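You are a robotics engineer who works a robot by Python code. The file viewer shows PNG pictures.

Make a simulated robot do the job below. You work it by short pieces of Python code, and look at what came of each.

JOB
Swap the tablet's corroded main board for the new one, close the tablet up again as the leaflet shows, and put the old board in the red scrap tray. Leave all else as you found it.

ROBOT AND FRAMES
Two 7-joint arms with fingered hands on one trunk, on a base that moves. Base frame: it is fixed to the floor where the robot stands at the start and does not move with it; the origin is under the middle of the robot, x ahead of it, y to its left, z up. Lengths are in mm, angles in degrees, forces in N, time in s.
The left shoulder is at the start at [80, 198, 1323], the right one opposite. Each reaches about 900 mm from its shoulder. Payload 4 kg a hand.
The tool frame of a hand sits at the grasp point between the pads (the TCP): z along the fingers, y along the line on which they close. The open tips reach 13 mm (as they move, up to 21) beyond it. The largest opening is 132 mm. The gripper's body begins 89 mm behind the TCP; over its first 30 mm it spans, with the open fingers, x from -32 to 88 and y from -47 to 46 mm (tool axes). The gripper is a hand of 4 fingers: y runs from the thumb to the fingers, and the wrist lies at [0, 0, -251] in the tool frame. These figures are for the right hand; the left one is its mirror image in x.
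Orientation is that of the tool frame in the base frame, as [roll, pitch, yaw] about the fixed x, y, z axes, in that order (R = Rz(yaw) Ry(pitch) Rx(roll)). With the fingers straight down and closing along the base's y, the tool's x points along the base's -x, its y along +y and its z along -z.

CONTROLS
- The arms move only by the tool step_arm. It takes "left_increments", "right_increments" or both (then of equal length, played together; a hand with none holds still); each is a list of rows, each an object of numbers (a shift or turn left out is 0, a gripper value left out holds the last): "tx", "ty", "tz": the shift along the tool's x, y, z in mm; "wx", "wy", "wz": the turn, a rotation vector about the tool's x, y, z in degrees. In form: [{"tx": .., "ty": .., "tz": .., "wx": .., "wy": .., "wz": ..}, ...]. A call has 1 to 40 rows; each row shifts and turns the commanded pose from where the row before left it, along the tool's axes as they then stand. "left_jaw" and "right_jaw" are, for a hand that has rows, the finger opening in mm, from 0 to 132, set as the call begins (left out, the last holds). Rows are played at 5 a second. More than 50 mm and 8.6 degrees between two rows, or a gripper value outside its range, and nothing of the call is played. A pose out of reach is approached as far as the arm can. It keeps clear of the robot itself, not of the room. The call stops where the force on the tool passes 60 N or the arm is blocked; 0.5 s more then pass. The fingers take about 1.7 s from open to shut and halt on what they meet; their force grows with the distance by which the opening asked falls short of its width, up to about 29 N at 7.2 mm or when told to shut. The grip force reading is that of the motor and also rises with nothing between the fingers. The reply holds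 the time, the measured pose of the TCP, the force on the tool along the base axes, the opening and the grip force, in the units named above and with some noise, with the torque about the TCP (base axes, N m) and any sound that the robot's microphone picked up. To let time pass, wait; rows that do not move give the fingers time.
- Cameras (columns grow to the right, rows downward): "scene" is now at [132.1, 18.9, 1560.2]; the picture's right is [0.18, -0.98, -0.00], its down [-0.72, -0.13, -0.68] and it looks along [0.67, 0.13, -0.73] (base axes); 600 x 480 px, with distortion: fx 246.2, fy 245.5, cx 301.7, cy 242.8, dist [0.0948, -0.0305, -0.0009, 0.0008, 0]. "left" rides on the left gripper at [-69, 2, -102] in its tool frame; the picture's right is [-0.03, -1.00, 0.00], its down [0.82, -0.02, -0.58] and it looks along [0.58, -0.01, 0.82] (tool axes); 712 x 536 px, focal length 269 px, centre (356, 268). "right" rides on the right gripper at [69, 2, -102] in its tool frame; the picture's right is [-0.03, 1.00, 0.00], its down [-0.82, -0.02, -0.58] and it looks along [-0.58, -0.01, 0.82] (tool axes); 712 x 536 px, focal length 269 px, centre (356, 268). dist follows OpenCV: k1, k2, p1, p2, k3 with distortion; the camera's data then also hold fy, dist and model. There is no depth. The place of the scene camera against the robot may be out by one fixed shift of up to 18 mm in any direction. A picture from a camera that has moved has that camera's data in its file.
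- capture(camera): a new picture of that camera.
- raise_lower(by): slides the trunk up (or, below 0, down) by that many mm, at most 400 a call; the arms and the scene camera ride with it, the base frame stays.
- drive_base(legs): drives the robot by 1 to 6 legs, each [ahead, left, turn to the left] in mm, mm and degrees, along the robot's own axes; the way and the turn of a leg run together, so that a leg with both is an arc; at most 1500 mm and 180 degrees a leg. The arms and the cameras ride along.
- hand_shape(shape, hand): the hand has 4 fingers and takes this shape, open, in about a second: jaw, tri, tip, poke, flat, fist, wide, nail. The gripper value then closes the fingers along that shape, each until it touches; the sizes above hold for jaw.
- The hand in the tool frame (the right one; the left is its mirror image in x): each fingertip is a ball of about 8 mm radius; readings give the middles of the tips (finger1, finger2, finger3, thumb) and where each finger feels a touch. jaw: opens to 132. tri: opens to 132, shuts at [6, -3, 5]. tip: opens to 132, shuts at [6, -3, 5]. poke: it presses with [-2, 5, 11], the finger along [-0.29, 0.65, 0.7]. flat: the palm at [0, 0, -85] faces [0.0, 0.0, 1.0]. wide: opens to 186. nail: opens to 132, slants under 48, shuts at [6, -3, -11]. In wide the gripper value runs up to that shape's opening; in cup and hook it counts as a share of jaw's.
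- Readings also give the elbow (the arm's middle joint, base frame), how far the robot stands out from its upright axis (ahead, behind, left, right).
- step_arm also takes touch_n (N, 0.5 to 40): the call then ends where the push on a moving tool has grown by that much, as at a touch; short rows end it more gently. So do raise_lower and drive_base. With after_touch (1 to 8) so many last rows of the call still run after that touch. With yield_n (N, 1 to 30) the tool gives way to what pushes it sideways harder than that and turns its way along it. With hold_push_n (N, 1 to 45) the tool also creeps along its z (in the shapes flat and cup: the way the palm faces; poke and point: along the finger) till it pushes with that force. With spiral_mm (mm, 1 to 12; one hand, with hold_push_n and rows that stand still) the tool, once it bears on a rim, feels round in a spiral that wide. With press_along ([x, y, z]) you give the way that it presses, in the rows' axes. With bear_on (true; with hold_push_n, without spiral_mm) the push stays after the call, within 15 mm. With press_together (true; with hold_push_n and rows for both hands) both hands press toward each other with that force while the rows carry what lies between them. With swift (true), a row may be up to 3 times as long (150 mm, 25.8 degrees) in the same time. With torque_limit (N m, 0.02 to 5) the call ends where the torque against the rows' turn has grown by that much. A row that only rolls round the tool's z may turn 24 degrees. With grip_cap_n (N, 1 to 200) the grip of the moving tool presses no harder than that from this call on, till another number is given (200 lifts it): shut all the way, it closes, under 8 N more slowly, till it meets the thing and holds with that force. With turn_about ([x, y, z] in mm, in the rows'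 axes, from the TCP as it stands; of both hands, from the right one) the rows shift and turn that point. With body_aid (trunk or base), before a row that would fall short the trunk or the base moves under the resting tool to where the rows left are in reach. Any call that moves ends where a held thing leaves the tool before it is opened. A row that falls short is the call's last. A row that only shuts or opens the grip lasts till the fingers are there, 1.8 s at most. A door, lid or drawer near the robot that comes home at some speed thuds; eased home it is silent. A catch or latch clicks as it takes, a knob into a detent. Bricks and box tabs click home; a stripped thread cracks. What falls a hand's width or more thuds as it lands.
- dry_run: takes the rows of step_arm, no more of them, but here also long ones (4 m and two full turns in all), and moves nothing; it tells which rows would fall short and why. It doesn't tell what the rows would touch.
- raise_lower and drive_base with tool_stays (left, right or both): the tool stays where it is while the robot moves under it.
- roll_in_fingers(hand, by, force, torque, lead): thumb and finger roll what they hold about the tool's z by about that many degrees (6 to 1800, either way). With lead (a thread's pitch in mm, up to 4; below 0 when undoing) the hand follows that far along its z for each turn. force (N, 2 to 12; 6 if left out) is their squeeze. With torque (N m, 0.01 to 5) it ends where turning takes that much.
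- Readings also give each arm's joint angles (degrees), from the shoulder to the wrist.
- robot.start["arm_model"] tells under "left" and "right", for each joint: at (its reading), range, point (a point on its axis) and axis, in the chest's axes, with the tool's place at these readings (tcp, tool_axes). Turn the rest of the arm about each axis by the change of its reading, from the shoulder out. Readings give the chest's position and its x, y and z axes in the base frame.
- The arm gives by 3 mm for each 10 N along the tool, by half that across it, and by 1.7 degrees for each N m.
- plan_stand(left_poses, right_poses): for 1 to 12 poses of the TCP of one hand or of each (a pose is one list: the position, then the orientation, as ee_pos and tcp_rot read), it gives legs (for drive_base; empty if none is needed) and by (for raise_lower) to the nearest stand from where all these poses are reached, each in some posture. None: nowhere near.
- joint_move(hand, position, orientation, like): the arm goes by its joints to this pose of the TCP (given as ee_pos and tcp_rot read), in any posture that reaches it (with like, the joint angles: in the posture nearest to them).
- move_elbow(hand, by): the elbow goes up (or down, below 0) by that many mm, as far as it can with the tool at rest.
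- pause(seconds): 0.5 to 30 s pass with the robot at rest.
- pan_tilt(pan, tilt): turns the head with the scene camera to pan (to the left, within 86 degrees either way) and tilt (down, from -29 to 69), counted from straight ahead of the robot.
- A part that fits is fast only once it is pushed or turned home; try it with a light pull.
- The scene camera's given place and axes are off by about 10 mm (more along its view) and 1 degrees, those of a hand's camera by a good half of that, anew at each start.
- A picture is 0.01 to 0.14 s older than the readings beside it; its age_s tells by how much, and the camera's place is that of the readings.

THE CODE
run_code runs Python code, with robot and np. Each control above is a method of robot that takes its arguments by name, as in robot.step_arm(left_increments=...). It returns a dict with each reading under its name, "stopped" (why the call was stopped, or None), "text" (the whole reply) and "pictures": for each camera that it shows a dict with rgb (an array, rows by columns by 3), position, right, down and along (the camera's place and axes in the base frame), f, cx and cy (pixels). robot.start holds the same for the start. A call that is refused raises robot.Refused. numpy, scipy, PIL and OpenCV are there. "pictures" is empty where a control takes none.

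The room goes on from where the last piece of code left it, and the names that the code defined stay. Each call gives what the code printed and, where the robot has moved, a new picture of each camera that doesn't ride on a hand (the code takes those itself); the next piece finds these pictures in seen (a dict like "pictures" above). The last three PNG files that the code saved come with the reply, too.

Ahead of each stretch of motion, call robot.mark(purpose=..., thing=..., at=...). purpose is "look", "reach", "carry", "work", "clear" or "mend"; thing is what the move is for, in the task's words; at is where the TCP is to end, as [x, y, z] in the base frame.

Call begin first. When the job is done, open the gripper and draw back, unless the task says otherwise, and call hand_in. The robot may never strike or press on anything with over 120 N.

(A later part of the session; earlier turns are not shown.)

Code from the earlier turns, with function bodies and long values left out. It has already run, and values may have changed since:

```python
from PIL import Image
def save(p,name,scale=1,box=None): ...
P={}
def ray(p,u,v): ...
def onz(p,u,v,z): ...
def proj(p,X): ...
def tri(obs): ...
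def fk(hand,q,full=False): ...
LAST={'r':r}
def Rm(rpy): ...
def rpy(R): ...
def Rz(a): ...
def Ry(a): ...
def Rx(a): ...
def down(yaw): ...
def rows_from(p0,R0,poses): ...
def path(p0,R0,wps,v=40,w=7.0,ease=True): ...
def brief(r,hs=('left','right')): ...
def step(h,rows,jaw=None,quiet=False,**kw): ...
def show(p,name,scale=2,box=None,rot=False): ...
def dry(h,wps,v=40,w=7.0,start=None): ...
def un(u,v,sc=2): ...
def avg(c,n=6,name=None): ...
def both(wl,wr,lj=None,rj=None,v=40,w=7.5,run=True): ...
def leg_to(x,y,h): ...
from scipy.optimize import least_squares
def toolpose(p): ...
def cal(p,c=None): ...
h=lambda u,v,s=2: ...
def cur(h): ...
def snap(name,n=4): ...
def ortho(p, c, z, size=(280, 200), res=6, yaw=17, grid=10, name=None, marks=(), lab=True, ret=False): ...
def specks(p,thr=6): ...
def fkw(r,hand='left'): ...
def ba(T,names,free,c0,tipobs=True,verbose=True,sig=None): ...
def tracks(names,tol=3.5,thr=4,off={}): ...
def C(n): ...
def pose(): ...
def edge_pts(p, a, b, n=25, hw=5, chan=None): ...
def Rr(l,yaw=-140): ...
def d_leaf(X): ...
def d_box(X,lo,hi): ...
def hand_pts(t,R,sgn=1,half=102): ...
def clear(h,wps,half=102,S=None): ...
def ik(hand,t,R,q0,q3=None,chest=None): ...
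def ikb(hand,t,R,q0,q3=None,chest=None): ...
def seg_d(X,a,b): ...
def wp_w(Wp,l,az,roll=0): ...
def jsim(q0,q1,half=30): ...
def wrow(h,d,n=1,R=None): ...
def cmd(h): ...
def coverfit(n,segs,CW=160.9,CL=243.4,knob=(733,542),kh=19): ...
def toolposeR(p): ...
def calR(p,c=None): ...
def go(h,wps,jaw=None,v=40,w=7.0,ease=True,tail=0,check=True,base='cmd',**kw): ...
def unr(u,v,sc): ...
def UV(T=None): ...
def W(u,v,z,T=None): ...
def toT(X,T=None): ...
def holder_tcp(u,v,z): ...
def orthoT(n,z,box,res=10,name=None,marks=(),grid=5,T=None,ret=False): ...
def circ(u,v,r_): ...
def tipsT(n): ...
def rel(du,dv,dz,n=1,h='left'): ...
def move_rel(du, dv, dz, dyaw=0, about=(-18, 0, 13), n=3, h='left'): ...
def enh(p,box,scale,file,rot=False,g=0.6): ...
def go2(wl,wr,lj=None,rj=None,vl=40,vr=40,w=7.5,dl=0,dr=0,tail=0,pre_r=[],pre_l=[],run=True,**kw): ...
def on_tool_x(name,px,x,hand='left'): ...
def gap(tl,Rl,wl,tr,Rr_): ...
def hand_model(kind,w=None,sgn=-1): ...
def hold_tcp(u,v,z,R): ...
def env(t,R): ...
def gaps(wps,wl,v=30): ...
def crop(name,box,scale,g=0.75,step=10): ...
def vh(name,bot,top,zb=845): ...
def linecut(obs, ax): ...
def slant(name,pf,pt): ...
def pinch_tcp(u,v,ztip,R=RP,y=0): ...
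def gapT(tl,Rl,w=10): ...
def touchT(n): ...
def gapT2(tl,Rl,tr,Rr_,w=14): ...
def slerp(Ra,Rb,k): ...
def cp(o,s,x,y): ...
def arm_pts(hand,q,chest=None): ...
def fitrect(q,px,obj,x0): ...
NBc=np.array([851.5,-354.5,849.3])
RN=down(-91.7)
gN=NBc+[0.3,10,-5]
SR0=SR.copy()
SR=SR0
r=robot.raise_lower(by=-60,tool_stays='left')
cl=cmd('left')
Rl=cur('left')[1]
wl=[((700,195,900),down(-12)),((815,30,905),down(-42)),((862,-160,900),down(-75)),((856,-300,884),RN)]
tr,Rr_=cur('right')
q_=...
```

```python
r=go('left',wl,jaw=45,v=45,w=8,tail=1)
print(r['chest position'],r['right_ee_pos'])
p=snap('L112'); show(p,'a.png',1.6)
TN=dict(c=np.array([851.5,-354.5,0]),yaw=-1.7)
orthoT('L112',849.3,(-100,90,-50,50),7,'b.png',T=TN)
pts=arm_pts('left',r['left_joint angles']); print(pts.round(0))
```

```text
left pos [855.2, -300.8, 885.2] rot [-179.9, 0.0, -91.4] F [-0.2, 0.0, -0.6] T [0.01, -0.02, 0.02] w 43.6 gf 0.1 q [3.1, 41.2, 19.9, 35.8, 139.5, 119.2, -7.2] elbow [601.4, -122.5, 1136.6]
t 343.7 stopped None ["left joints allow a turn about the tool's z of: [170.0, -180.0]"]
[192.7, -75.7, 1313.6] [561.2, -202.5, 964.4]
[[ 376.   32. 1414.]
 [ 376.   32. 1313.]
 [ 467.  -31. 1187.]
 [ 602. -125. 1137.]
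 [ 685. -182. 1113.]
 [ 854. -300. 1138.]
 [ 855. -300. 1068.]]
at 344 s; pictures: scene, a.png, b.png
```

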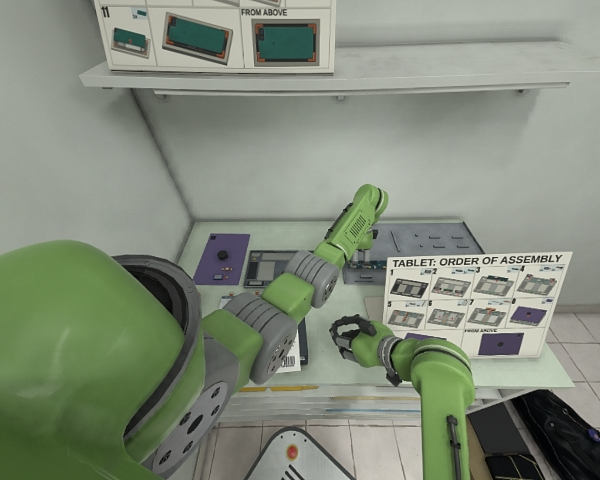

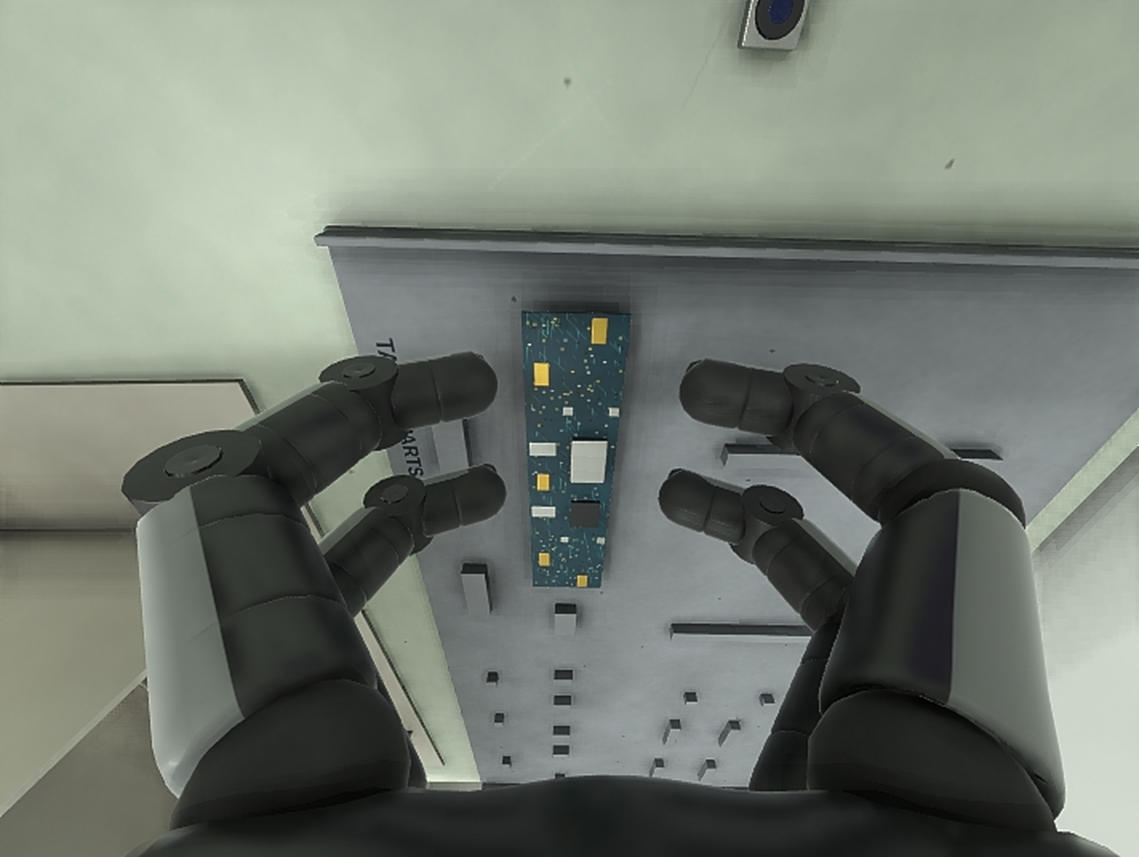

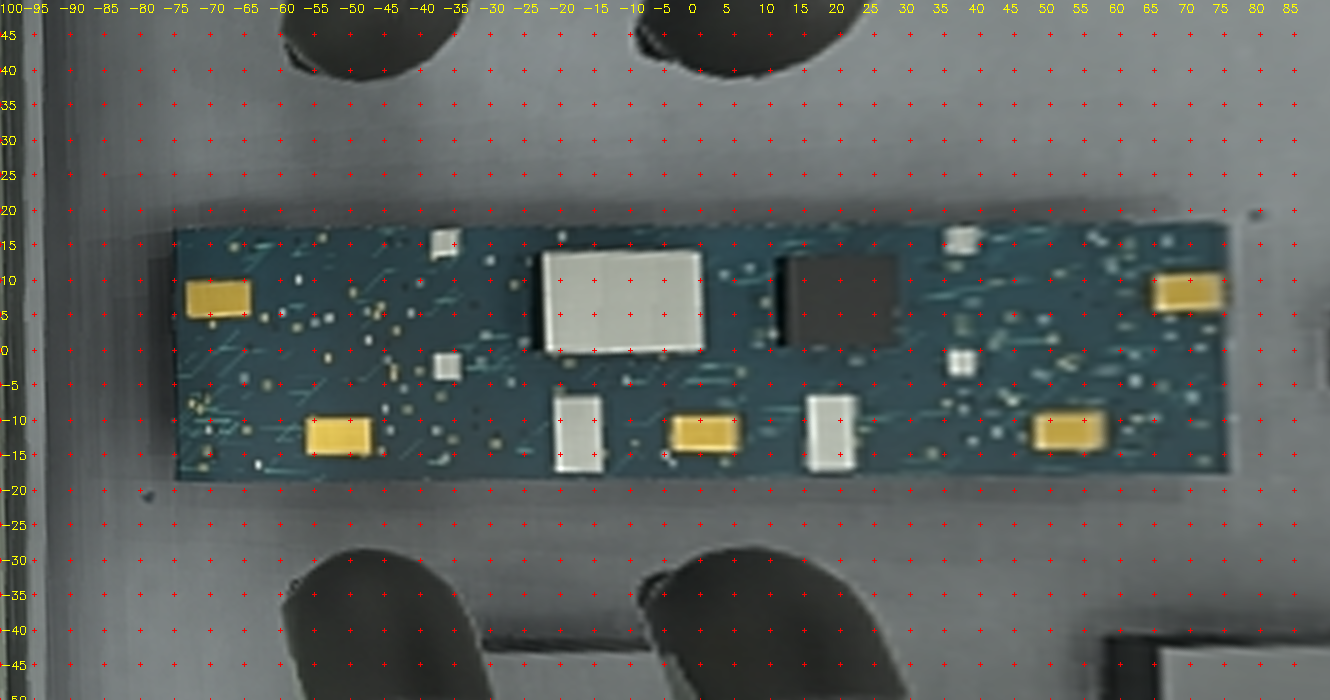

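```python
def bcorn(name,z,T,box):
    pass
q=C('L112')
def Tpx(q,u,v,z,T): return proj(q,W(u,v,z,T))[0]
px=[Tpx(q,u,v,849.3,TN) for u,v in [(75.5,-17.6),(-75,-18.6),(-75,17.4),(75.5,18.3)]]
obj=[(-17.75,-73,0),(-17.75,73,0),(17.75,73,0),(17.75,-73,0)]
x,e=fitrect(q,px,obj,[851,-354,850,0,0,-2]); print(x.round(1),e)
t_,R_=toolpose(P['L112']); print(t_)
gN=np.array([x[0]+0.2,x[1]+9,0]); RN=down(x[5]-90)
r=go('left',[((gN[0]+1,gN[1]+8,874),RN),((gN[0],gN[1],862),RN)],v=18,tail=1)
p=snap('L113'); show(p,'a.png',1.6)
t_,R_=toolpose(p); print(toT(t_+p['tips']@R_.T,TN).round(1))
orthoT('L113',851,(-90,90,-45,45),7,'b.png',T=TN)
pts=arm_pts('left',r['left_joint angles']); print(min(d_leaf(pts[4]+(pts[5]-pts[4])*k) for k in np.linspace(-0.4,1,15)),r['chest position'])
```

```text
[ 851.4 -351.9  851.9   -0.7   -0.4   -1.4] 0.32480218917885395
[ 855.09 -299.85  885.22]
left pos [850.1, -342.6, 861.2] rot [179.7, 0.2, -91.7] F [0.5, -0.2, -0.4] T [-0.01, 0.0, 0.0] w 43.6 gf 0.1 q [-0.4, 54.9, 5.8, 27.5, 145.9, 107.1, 2.4] elbow [612.4, -157.0, 1161.0]
t 345.0 stopped None ["left joints allow a turn about the tool's z of: [180.0, -170.0]"]
[[-30.7 -31.4 871.8]
 [  5.8 -31.1 872.1]
 [  5.1  30.2 870.4]
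 [-30.4  29.2 872.1]]
87.27133036918148 [192.2, -76.2, 1307.1]
at 345 s; pictures: scene, a.png, b.png
```

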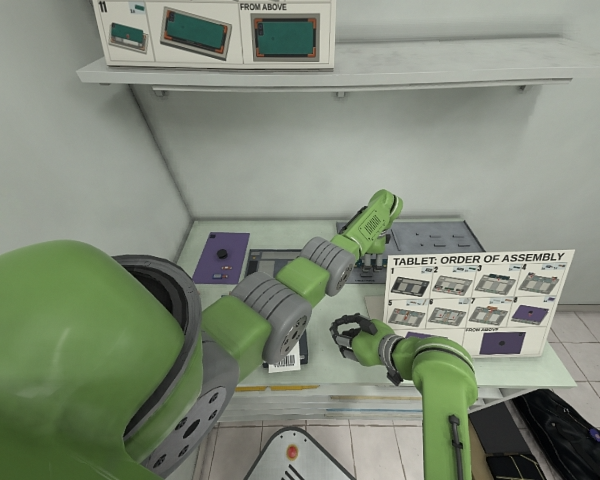

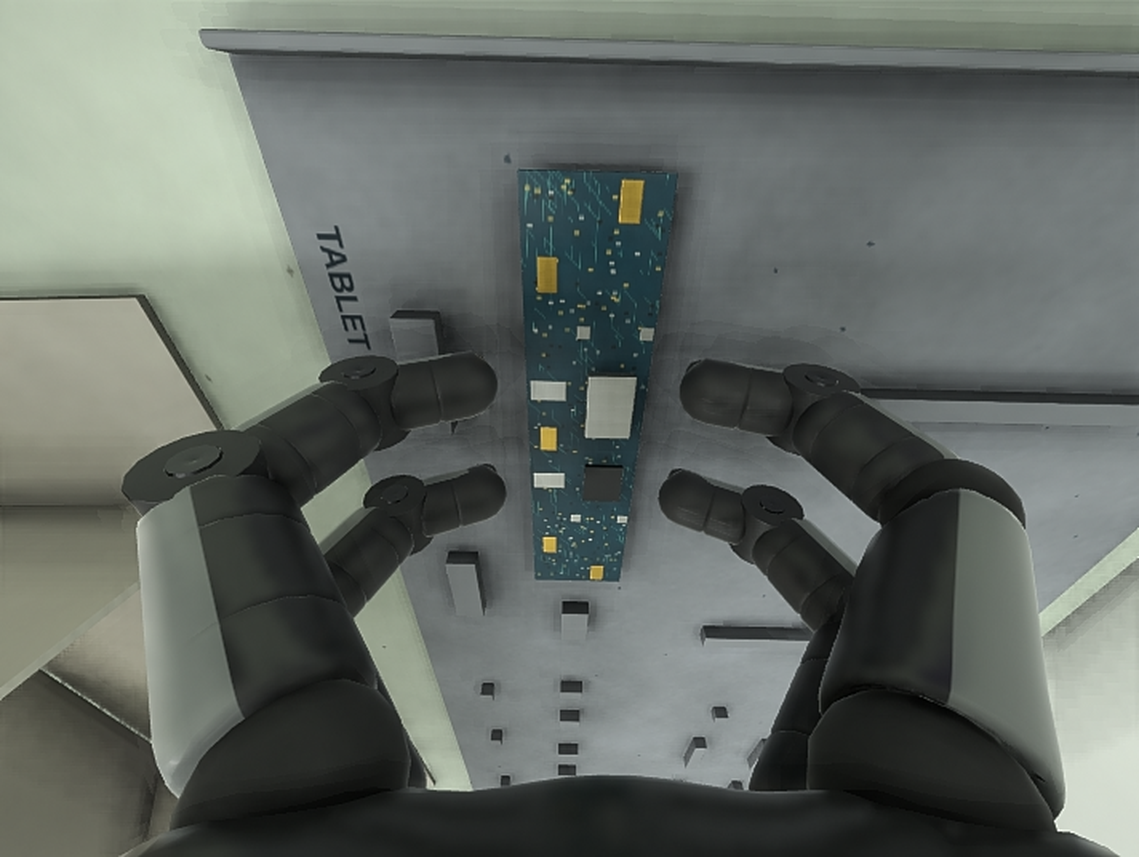

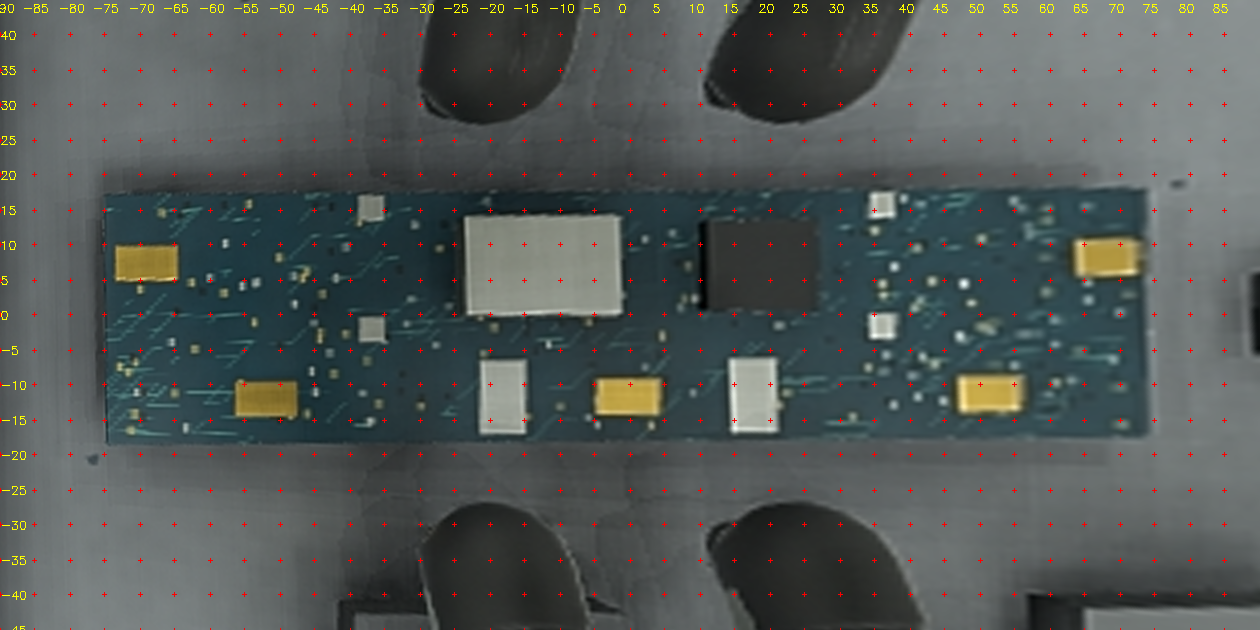

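```python
from scipy.ndimage import map_coordinates
def toolcam(n):
    # calibrated camera expressed in the tool frame
    q=cal(P[n]); t,R=toolpose(P[n]); o=dict(q); o['position']=R.T@(q['position']-t)
    for k in('right','down','along'): o[k]=R.T@q[k]
    return o
def edgefit(q,a,b,rng=3,n=40,f0=0.05,f1=0.95):
    # a,b pixel ends; returns subpixel edge points
    im=q['rgb'].astype(float); a=np.array(a,float); b=np.array(b,float); d=(b-a)/np.linalg.norm(b-a); nn=np.array([-d[1],d[0]])
    s=np.arange(-rng,rng+.01,0.1); pts=[]
    for f in np.linspace(f0,f1,n):
        c=a+(b-a)*f; X=c+s[:,None]*nn
        prof=np.stack([map_coordinates(im[...,k],[X[:,1],X[:,0]],order=3,prefilter=False) for k in range(3)],1)
        g=np.linalg.norm(np.gradient(prof,axis=0),axis=1); pts.append(X[g.argmax()])
    pts=np.array(pts); tt=(pts-a)@d; off=(pts-a)@nn
    so=least_squares(lambda x:x[0]+x[1]*tt-off,[np.median(off),0],loss='cauchy',f_scale=0.3).x
    return a+so[0]*nn,b+(so[0]+so[1]*np.linalg.norm(b-a))*nn
def inter(l1,l2):
    A=np.array([l1[1]-l1[0],l2[0]-l2[1]]).T; s=np.linalg.solve(A,l2[0]-l1[0]); return l1[0]+s[0]*(l1[1]-l1[0])
def quad(q,c,rng=2.5):
    L=[edgefit(q,c[i],c[(i+1)%4],rng) for i in range(4)]; return np.array([inter(L[i-1],L[i]) for i in range(4)])
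res={}
for n,c in [('L109',[(508,174),(690,178),(622,610),(532,609)]),('L113',[(517,170),(678,173),(619,581),(535,579)])]:
    q=toolcam(n); cc=quad(q,np.array(c)/1.6-0.2); print(n,cc.round(1).tolist())
    for Lh,Wh in((73,17.75),(73.5,17.6),(74,17.7)):
        obj=[(-Lh,Wh,0),(-Lh,-Wh,0),(Lh,-Wh,0),(Lh,Wh,0)]
        x,e=fitrect(q,cc,obj,[10,0,0,0,0,0]); print('  ',Lh,Wh,x.round(2),round(e,2))
```

```text
L109 [[316.8, 107.3], [431.5, 111.9], [388.4, 381.0], [332.5, 380.4]]
   73 17.75 [10.23 -0.64 -5.58 -0.17  0.18 -0.38] 0.97
   73.5 17.6 [10.65 -0.63 -5.71 -0.07 -0.35 -0.41] 0.98
   74 17.7 [11.2  -0.66 -5.12 -0.06 -0.39 -0.42] 0.98
L113 [[322.8, 105.9], [423.5, 108.6], [386.7, 363.0], [334.2, 362.2]]
   73 17.75 [10.67 -0.89  7.99 -0.28  0.38 -0.35] 0.51
   73.5 17.6 [11.09 -0.88  7.83 -0.2  -0.23 -0.38] 0.2
   74 17.7 [11.64 -0.91  8.51 -0.2  -0.28 -0.38] 0.2
at 345 s; pictures: none, as the robot has not moved
```

```python
r=step('left',[dict(tz=5.5),dict(tz=5.5),dict(tz=2.5),dict(tz=1.5),{}],touch_n=3)
p=snap('L114')
q=toolcam('L114'); cc=quad(q,np.array([[316.8,107.3],[431.5,111.9],[388.4,381.0],[332.5,380.4]]),4)
OBJ=[(-73.5,17.6,0),(-73.5,-17.6,0),(73.5,-17.6,0),(73.5,17.6,0)]
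x,e=fitrect(q,cc,OBJ,[10,0,0,0,0,0]); print(cc.round(1).tolist(),x.round(2),e,r.get('left_touch'))
show(p,'a.png',1.6)
```

```text
left pos [851.2, -341.5, 846.1] rot [179.7, 0.1, -91.7] F [-0.7, 0.7, 0.6] T [0.04, 0.03, -0.02] w 43.6 gf 0.0 q [-0.3, 56.8, 2.4, 26.1, 147.8, 103.1, 4.3] elbow [612.3, -155.7, 1158.5]
t 347.1 stopped None ["left joints allow a turn about the tool's z of: [180.0, -160.0]"]
[[317.5, 107.7], [433.0, 110.8], [388.7, 384.3], [332.4, 383.1]] [10.5  -0.84 -7.05  0.1   0.22 -0.39] 0.31434173054543635 None
at 347 s; pictures: scene, a.png
```

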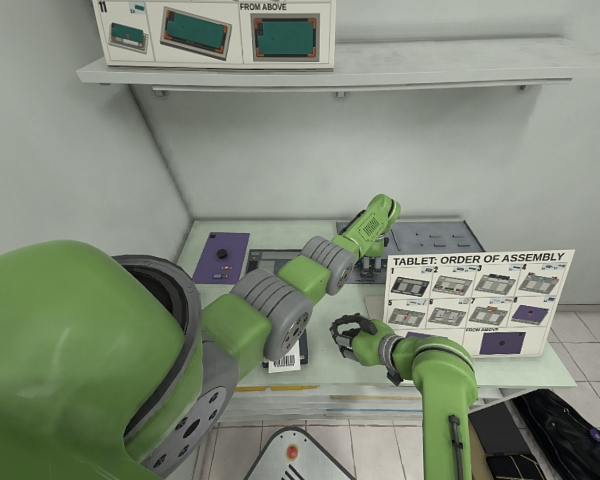

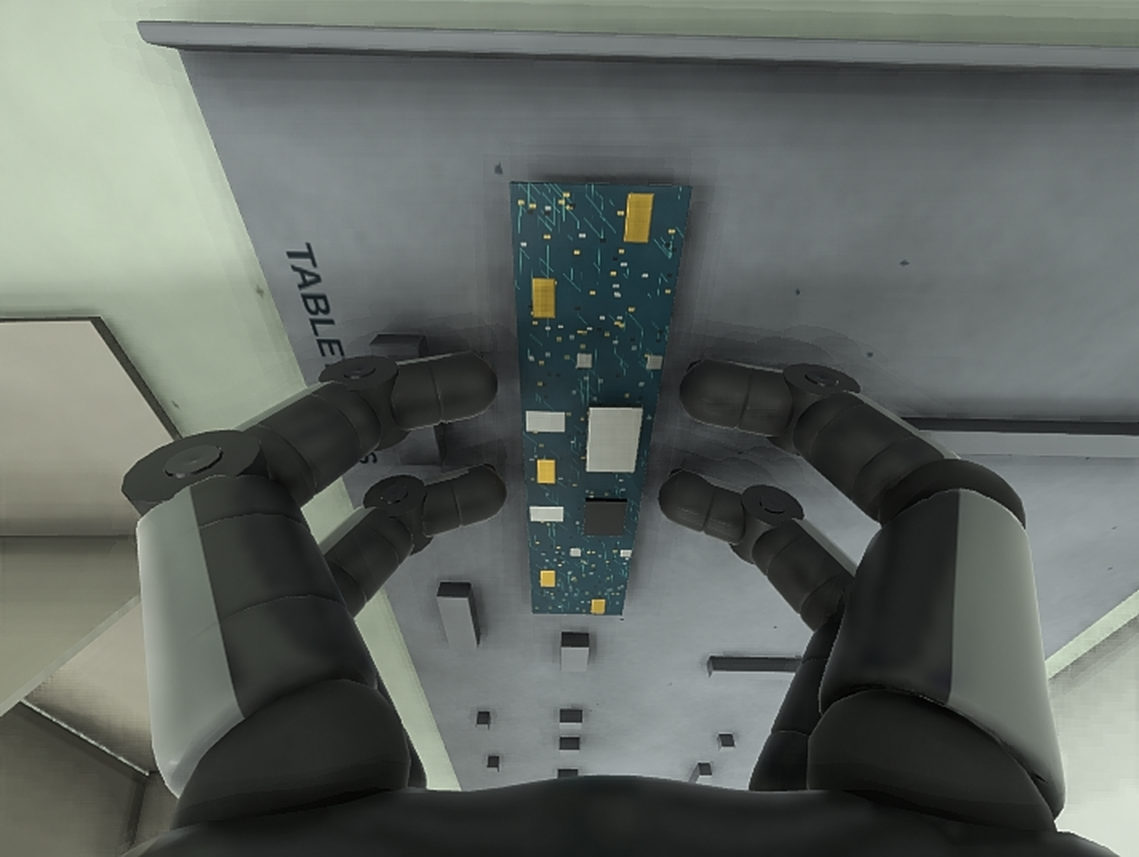

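```python
def held_board(n,init=None):
    q=toolcam(n); c0=np.array([[316.8,107.3],[431.5,111.9],[388.4,381.0],[332.5,380.4]]) if init is None else init
    cc=quad(q,c0,3.5); x,e=fitrect(q,cc,OBJ,[10,0,0,0,0,0]); return x,e,cc
r=step('left',[{}]*6,jaw=18,grip_cap_n=8)
print(r['left_fingertips'],r.get('left_touch'))
p=snap('L115'); print(held_board('L115')[:2])
if r.get('left_touch') and sum(x is not None for x in r['left_touch'])>=4:
    robot.mark(purpose='carry',thing='new main board',at=W(-10,56,846).round().tolist())
    r=step('left',wrow('left',[0,0,3])+wrow('left',[0,0,5])+wrow('left',[0,0,6])+[{}])
    print(r['left_fingertips'],r.get('left_touch'))
p=snap('L116'); show(p,'a.png',1.6); print(held_board('L116')[:2])
```

```text
left pos [851.3, -341.5, 846.6] rot [179.9, 0.0, -91.7] F [0.3, 0.5, 1.4] T [-0.04, 0.02, 0.03] w 30.4 gf 5.3 q [-0.2, 56.6, 2.6, 26.3, 147.8, 103.2, 4.2] elbow [612.3, -155.7, 1158.5]
t 348.9 stopped None ["left joints allow a turn about the tool's z of: [180.0, -160.0]"]
[[-18.0, 23.2, -12.1], [17.9, 21.8, -11.7], [18.0, -21.3, -12.3], [-18.1, -23.3, -11.4]] [[-20.6, 18.1, -4.7], [16.9, 17.1, -4.8], [18.4, -17.6, -4.3], [-17.0, -17.6, -5.4]]
(array([10.65, -0.14, -6.36,  0.05,  0.07, -0.13]), np.float64(0.8149799648476801))
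left pos [853.1, -341.9, 862.9] rot [180.0, 0.1, -91.7] F [-0.6, 0.2, -0.7] T [0.0, 0.02, 0.02] w 30.2 gf 5.4 q [-0.2, 55.3, 5.4, 27.3, 146.0, 106.8, 2.4] elbow [612.3, -155.2, 1163.0]
t 350.0 stopped None ["left joints allow a turn about the tool's z of: [180.0, -170.0]"]
[[-18.0, 23.2, -12.1], [17.9, 21.8, -11.7], [18.0, -21.3, -12.3], [-18.1, -23.3, -11.4]] [[-17.9, 17.9, -4.6], [21.4, 18.0, -5.2], [19.0, -17.1, -4.7], [-17.2, -17.8, -4.5]]
(array([11.52, -0.09, -6.1 ,  0.29, -0.35, -0.08]), np.float64(0.5624600382666642))
at 350 s; pictures: scene, a.png
```

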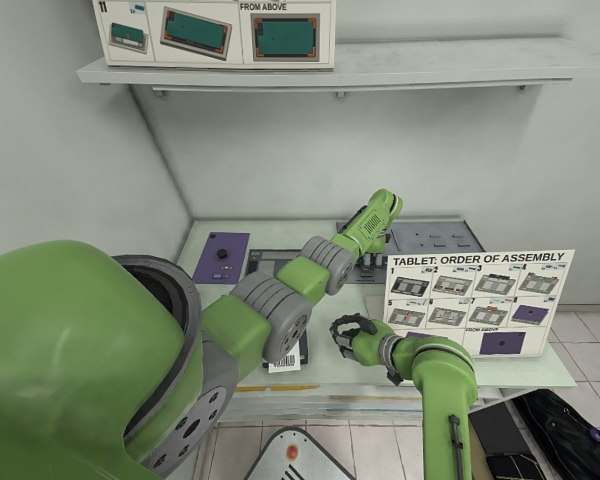

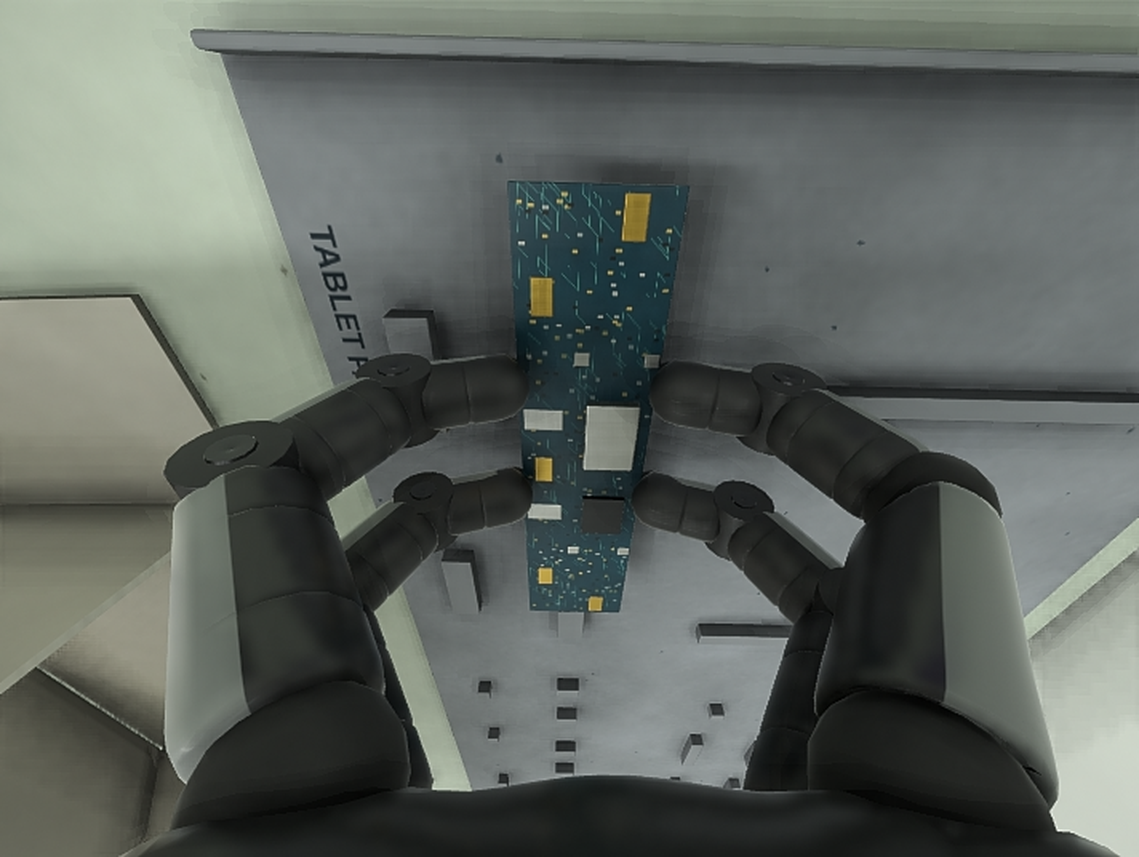

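```python
BH=np.array([11.2,-0.1,-6.1])
RS=down(-92.05)@Rx(6.5)
tg=W(0,56,861)-RS@BH
cl=cmd('left'); Rl=cur('left')[1]
wl=[((860,-305,871),Rl),((885,-160,873),slerp(Rl,RS,0.5)),(tg+[-1,-18,9],RS),(tg,RS)]
print(tg)
r=go('left',wl,v=26,w=4,tail=1)
print(r['left_fingertips'],r.get('left_touch'),r['chest position'])
p=snap('L117',6); show(p,'a.png',1.6); x,e,cc=held_board('L117'); print(x,e)
orthoT('L117',845,(-125,125,20,90),5,'b.png')
```

```text
[900.05 -25.89 854.93]
left pos [898.7, -24.2, 855.5] rot [-173.7, -0.2, -91.8] F [-0.2, 0.2, 0.1] T [0.0, 0.0, 0.0] w 30.1 gf 5.2 q [31.5, 14.6, 35.4, 54.6, 137.7, 121.7, -37.4] elbow [570.0, 12.2, 1065.1]
t 354.0 stopped None ["left joints allow a turn about the tool's z of: [140.0, -210.0]"]
[[-18.0, 21.9, -12.1], [17.9, 21.8, -11.7], [18.0, -21.3, -12.3], [-18.1, -23.3, -11.4]] [[-16.4, 18.3, -4.3], [20.7, 18.0, -5.0], [19.5, -17.8, -5.5], [-17.9, -18.5, -4.9]] [192.3, -75.5, 1306.0]
[ 9.94 -0.26 -6.69 -0.02 -0.21 -0.  ] 0.8137015927943025
at 354 s; pictures: scene, a.png, b.png
```

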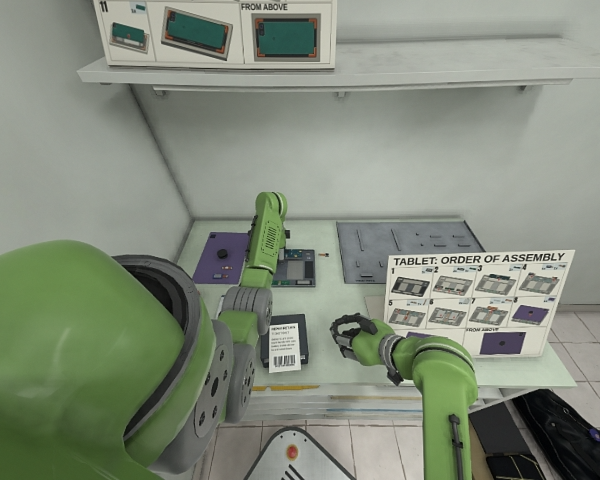

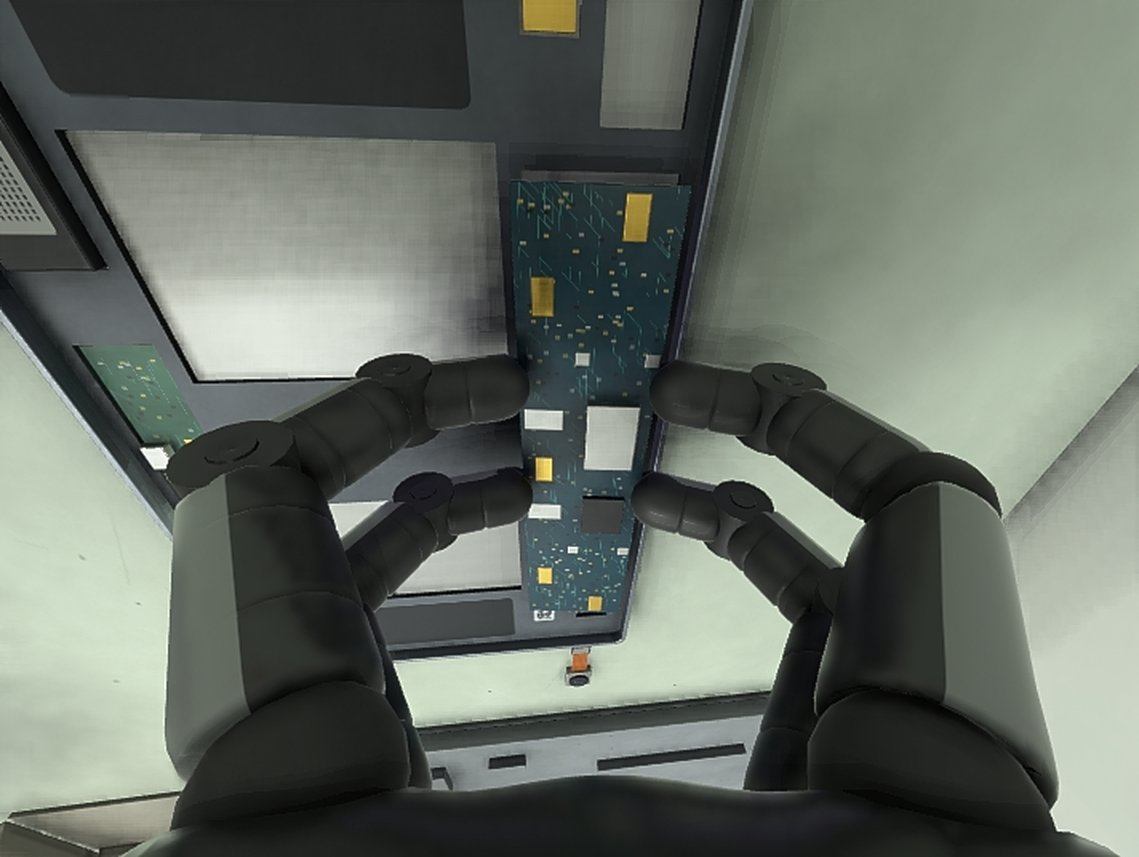

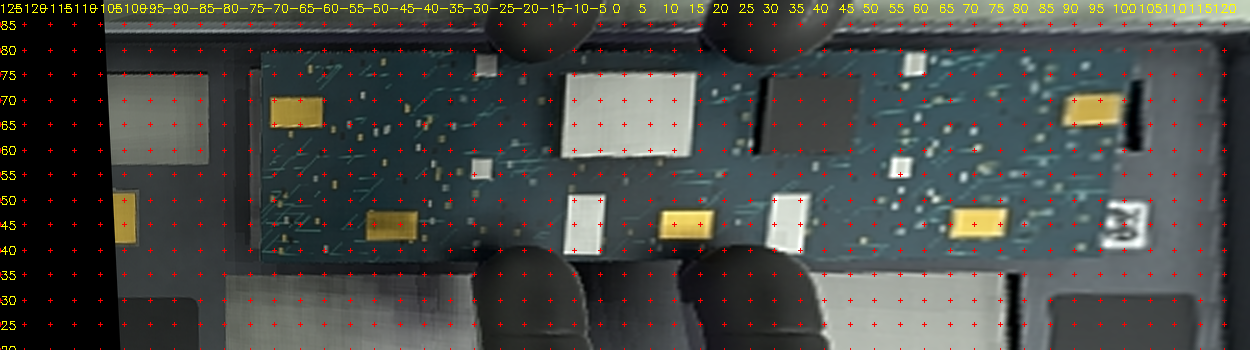

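```python
Image.fromarray(crop('L117',(295,70,455,135),8,g=0.55)).save('a.png')
Image.fromarray(crop('L117',(295,345,405,405),11,g=0.6)).save('b.png')
print(cc.round(2))
t_,R_=toolpose(P['L117']); Rb=Rm(x[3:]); print(toT(t_+(np.array(OBJ)@Rb.T+x[:3])@R_.T).round(1))
q=C('L117')
def lineT(q,a,b,z=845,**k):
    l=edgefit(q,a,b,**k); return toT(np.array([onz(q,*l[0],z),onz(q,*l[1],z)]))[:,:2].round(2)
print('pocket end',lineT(q,(326.5,106.8),(423.5,108.6),rng=1.5))
print('batL far',lineT(q,(309.5,90),(316,215),rng=2))
print('batR far',lineT(q,(323,335),(325,366),rng=2))
```

```text
[[317.05 105.8 ]
 [433.18 108.5 ]
 [386.29 382.56]
 [331.03 381.08]]
[[-76.2  37.6 860.5]
 [-76.4  72.6 864.3]
 [ 70.6  73.5 863.8]
 [ 70.8  38.5 860. ]]
pocket end [[-74.9   40.64]
 [-75.1   75.94]]
batL far [[-79.47  34.88]
 [-33.56  35.09]]
batR far [[45.24 35.38]
 [76.59 35.52]]
at 354 s; pictures: a.png, b.png
```

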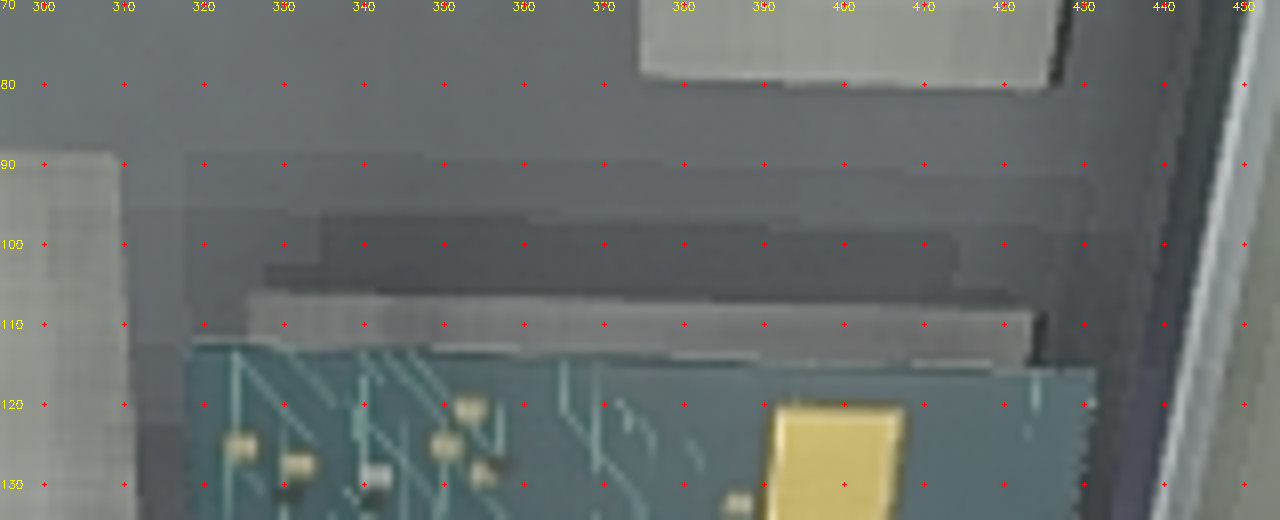

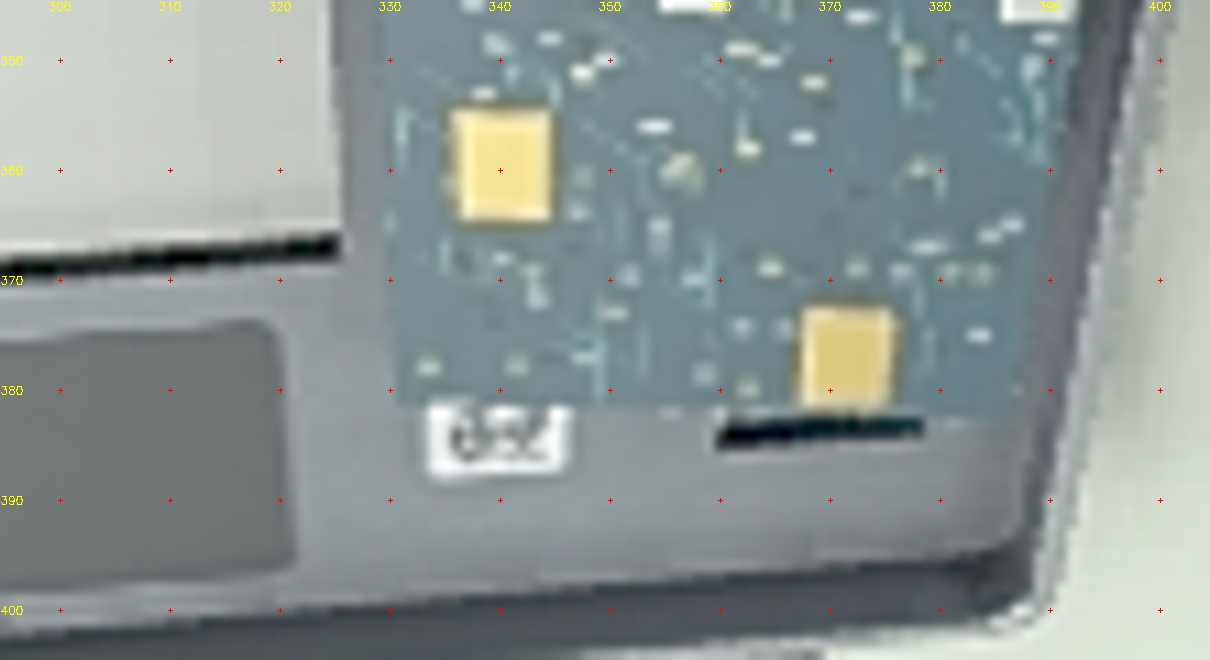

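```python
CB=np.array([(318.2,112.2),(431.6,115.6),(388.0,382.8),(330.6,381.6)])
for n in ('L116','L117'):
    qq=toolcam(n); cc=quad(qq,CB,1.2); x,e=fitrect(qq,cc,OBJ,[10,0,0,0,0,0]); print(n,cc.round(1).tolist(),x.round(2),round(e,2))
x,e=fitrect(toolcam('L117'),CB,OBJ,[10,0,0,0,0,0]); print(x.round(2),e)
XB=x; BC=np.array(OBJ)@Rm(XB[3:]).T+XB[:3]
print('board',toT(t_+BC@R_.T).round(2))
for z in (844,845,846):
    print(z,'pocket',toT(np.array([onz(q,325.3,105.8,z),onz(q,425.4,108.4,z)]))[:,:2].round(2).tolist(),'batL',toT(np.array([onz(q,309.6,88.5,z),onz(q,55/1.6-.2,129/1.6-.2,z)]))[:,:2].round(1).tolist(),'batR',toT(onz(q,325.6,368.3,z))[:2].round(1))
# reference: old board seated
q97=C('L97'); Image.fromarray(crop('L97',(470,135,550,200),12,g=0.55)).save('a.png'); Image.fromarray(crop('L97',(130,125,210,190),12,g=0.55)).save('b.png')
```

```text
L116 [[316.8, 112.3], [430.8, 116.1], [386.8, 382.7], [330.8, 381.4]] [11.85 -0.15 -5.97  0.14 -0.39 -0.1 ] 0.22
L117 [[317.6, 112.4], [431.8, 116.1], [386.6, 382.6], [330.6, 381.1]] [11.84 -0.25 -5.96  0.14 -0.51  0.03] 0.02
[11.81 -0.51 -5.77 -0.04 -0.13 -0.1 ] 0.685363795836679
board [[-74.34  37.89 859.52]
 [-74.59  72.89 863.3 ]
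 [ 72.4   74.   863.01]
 [ 72.66  39.   859.23]]
844 pocket [[-74.9, 40.22], [-74.98, 77.0]] batL [[-79.9, 35.0], [-79.5, -50.1]] batR [80.7 35.3]
845 pocket [[-74.97, 40.22], [-75.05, 76.66]] batL [[-79.9, 35.1], [-79.5, -49.3]] batR [79.2 35.4]
846 pocket [[-75.05, 40.21], [-75.13, 76.33]] batL [[-79.9, 35.1], [-79.6, -48.5]] batR [77.8 35.4]
at 354 s; pictures: a.png, b.png
```

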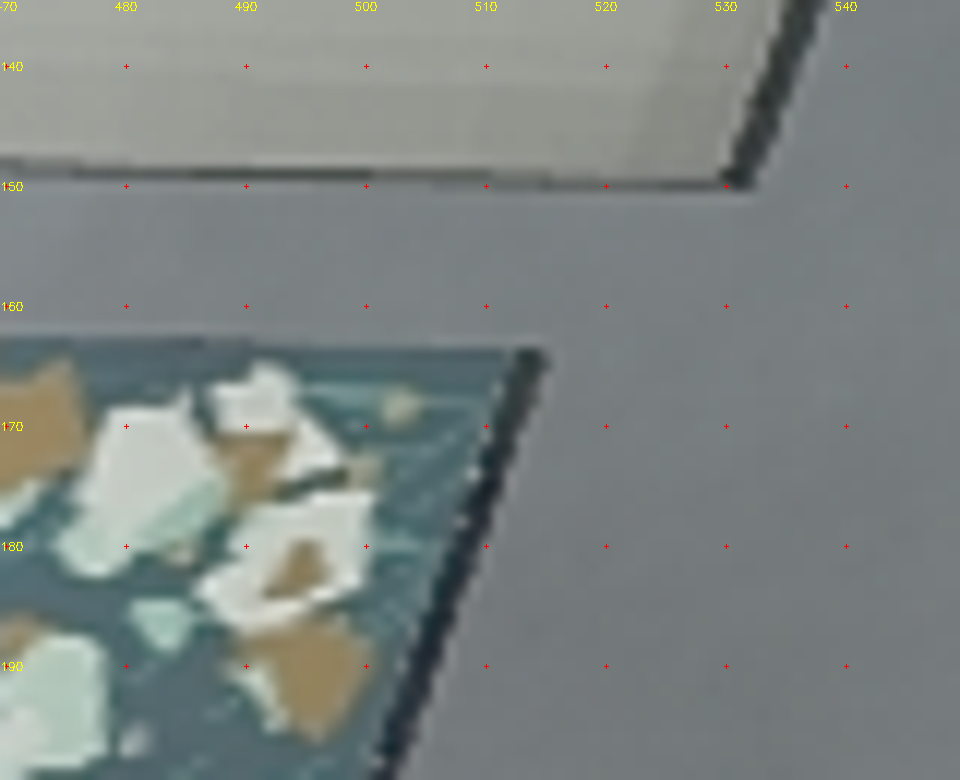

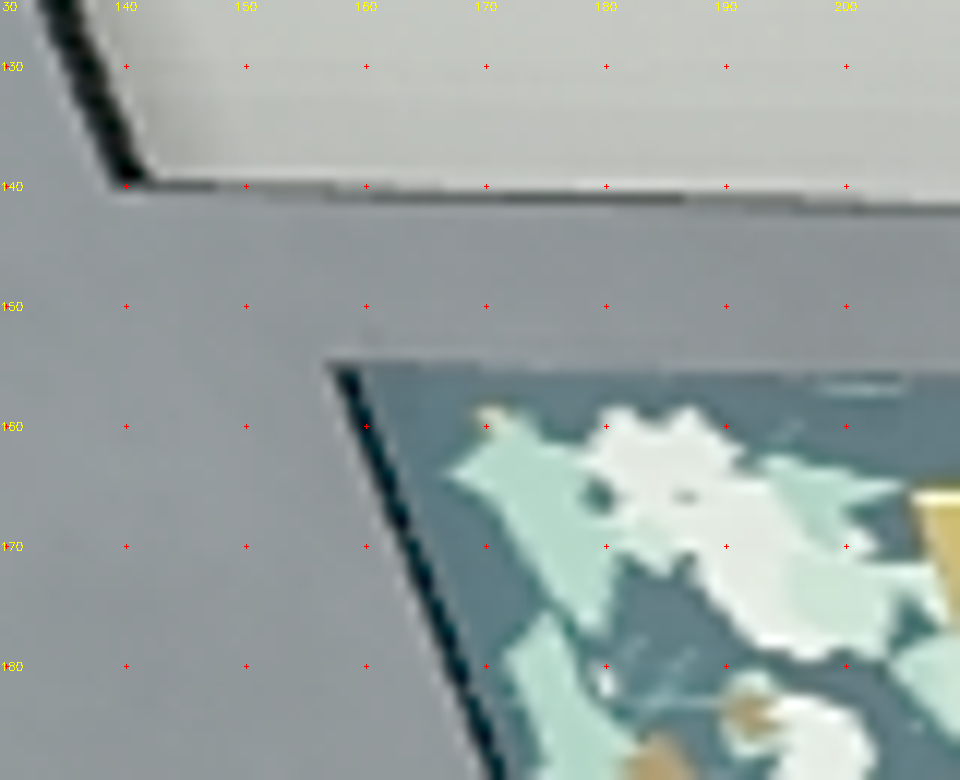

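```python
def adj(du,dv,dz,dyaw=0,droll=0,dpitch=0,about=(0,0,0),n=3):
    t,R=cur('left'); U,V=UV(); a=np.array(about,float); d=du*U+dv*V+np.array([0,0,dz]); poses=[]
    for k in np.arange(1,n+1)/n:
        Rk=Rz(dyaw*k)@R@Rx(droll*k)@Ry(dpitch*k); poses.append((t+R@a+d*k-Rk@a,Rk))
    return rows_from(t,R,poses)
XB=np.array([11.84,-0.22,-5.95,0.1,-0.45,-0.03]); BC=np.array(OBJ)@Rm(XB[3:]).T+XB[:3]
r=step('left',adj(0.1,2.65,-7.5,-0.25,1.5,0,XB[:3],3)+[{}]*2,touch_n=1.5)
p=snap('L118',6); t_,R_=toolpose(p); q=C('L118')
print('board',toT(t_+BC@R_.T).round(2))
Image.fromarray(crop('L118',(295,80,455,145),8,g=0.55)).save('a.png')
Image.fromarray(crop('L118',(295,345,405,405),11,g=0.6)).save('b.png')
orthoT('L118',845,(-125,125,20,90),5,'c.png')
```

```text
left pos [901.1, -26.3, 847.6] rot [-172.1, -0.1, -92.5] F [-1.0, -0.5, -0.4] T [0.0, 0.0, -0.01] w 30.2 gf 5.1 q [31.4, 14.0, 34.2, 55.9, 139.6, 118.2, -35.9] elbow [564.4, 10.4, 1058.9]
t 355.2 stopped None ["left joints allow a turn about the tool's z of: [140.0, -210.0]"]
board [[-73.49  40.76 851.03]
 [-73.45  75.62 855.92]
 [ 73.54  75.6  854.76]
 [ 73.5   40.74 849.87]]
at 355 s; pictures: scene, a.png, b.png, c.png
```

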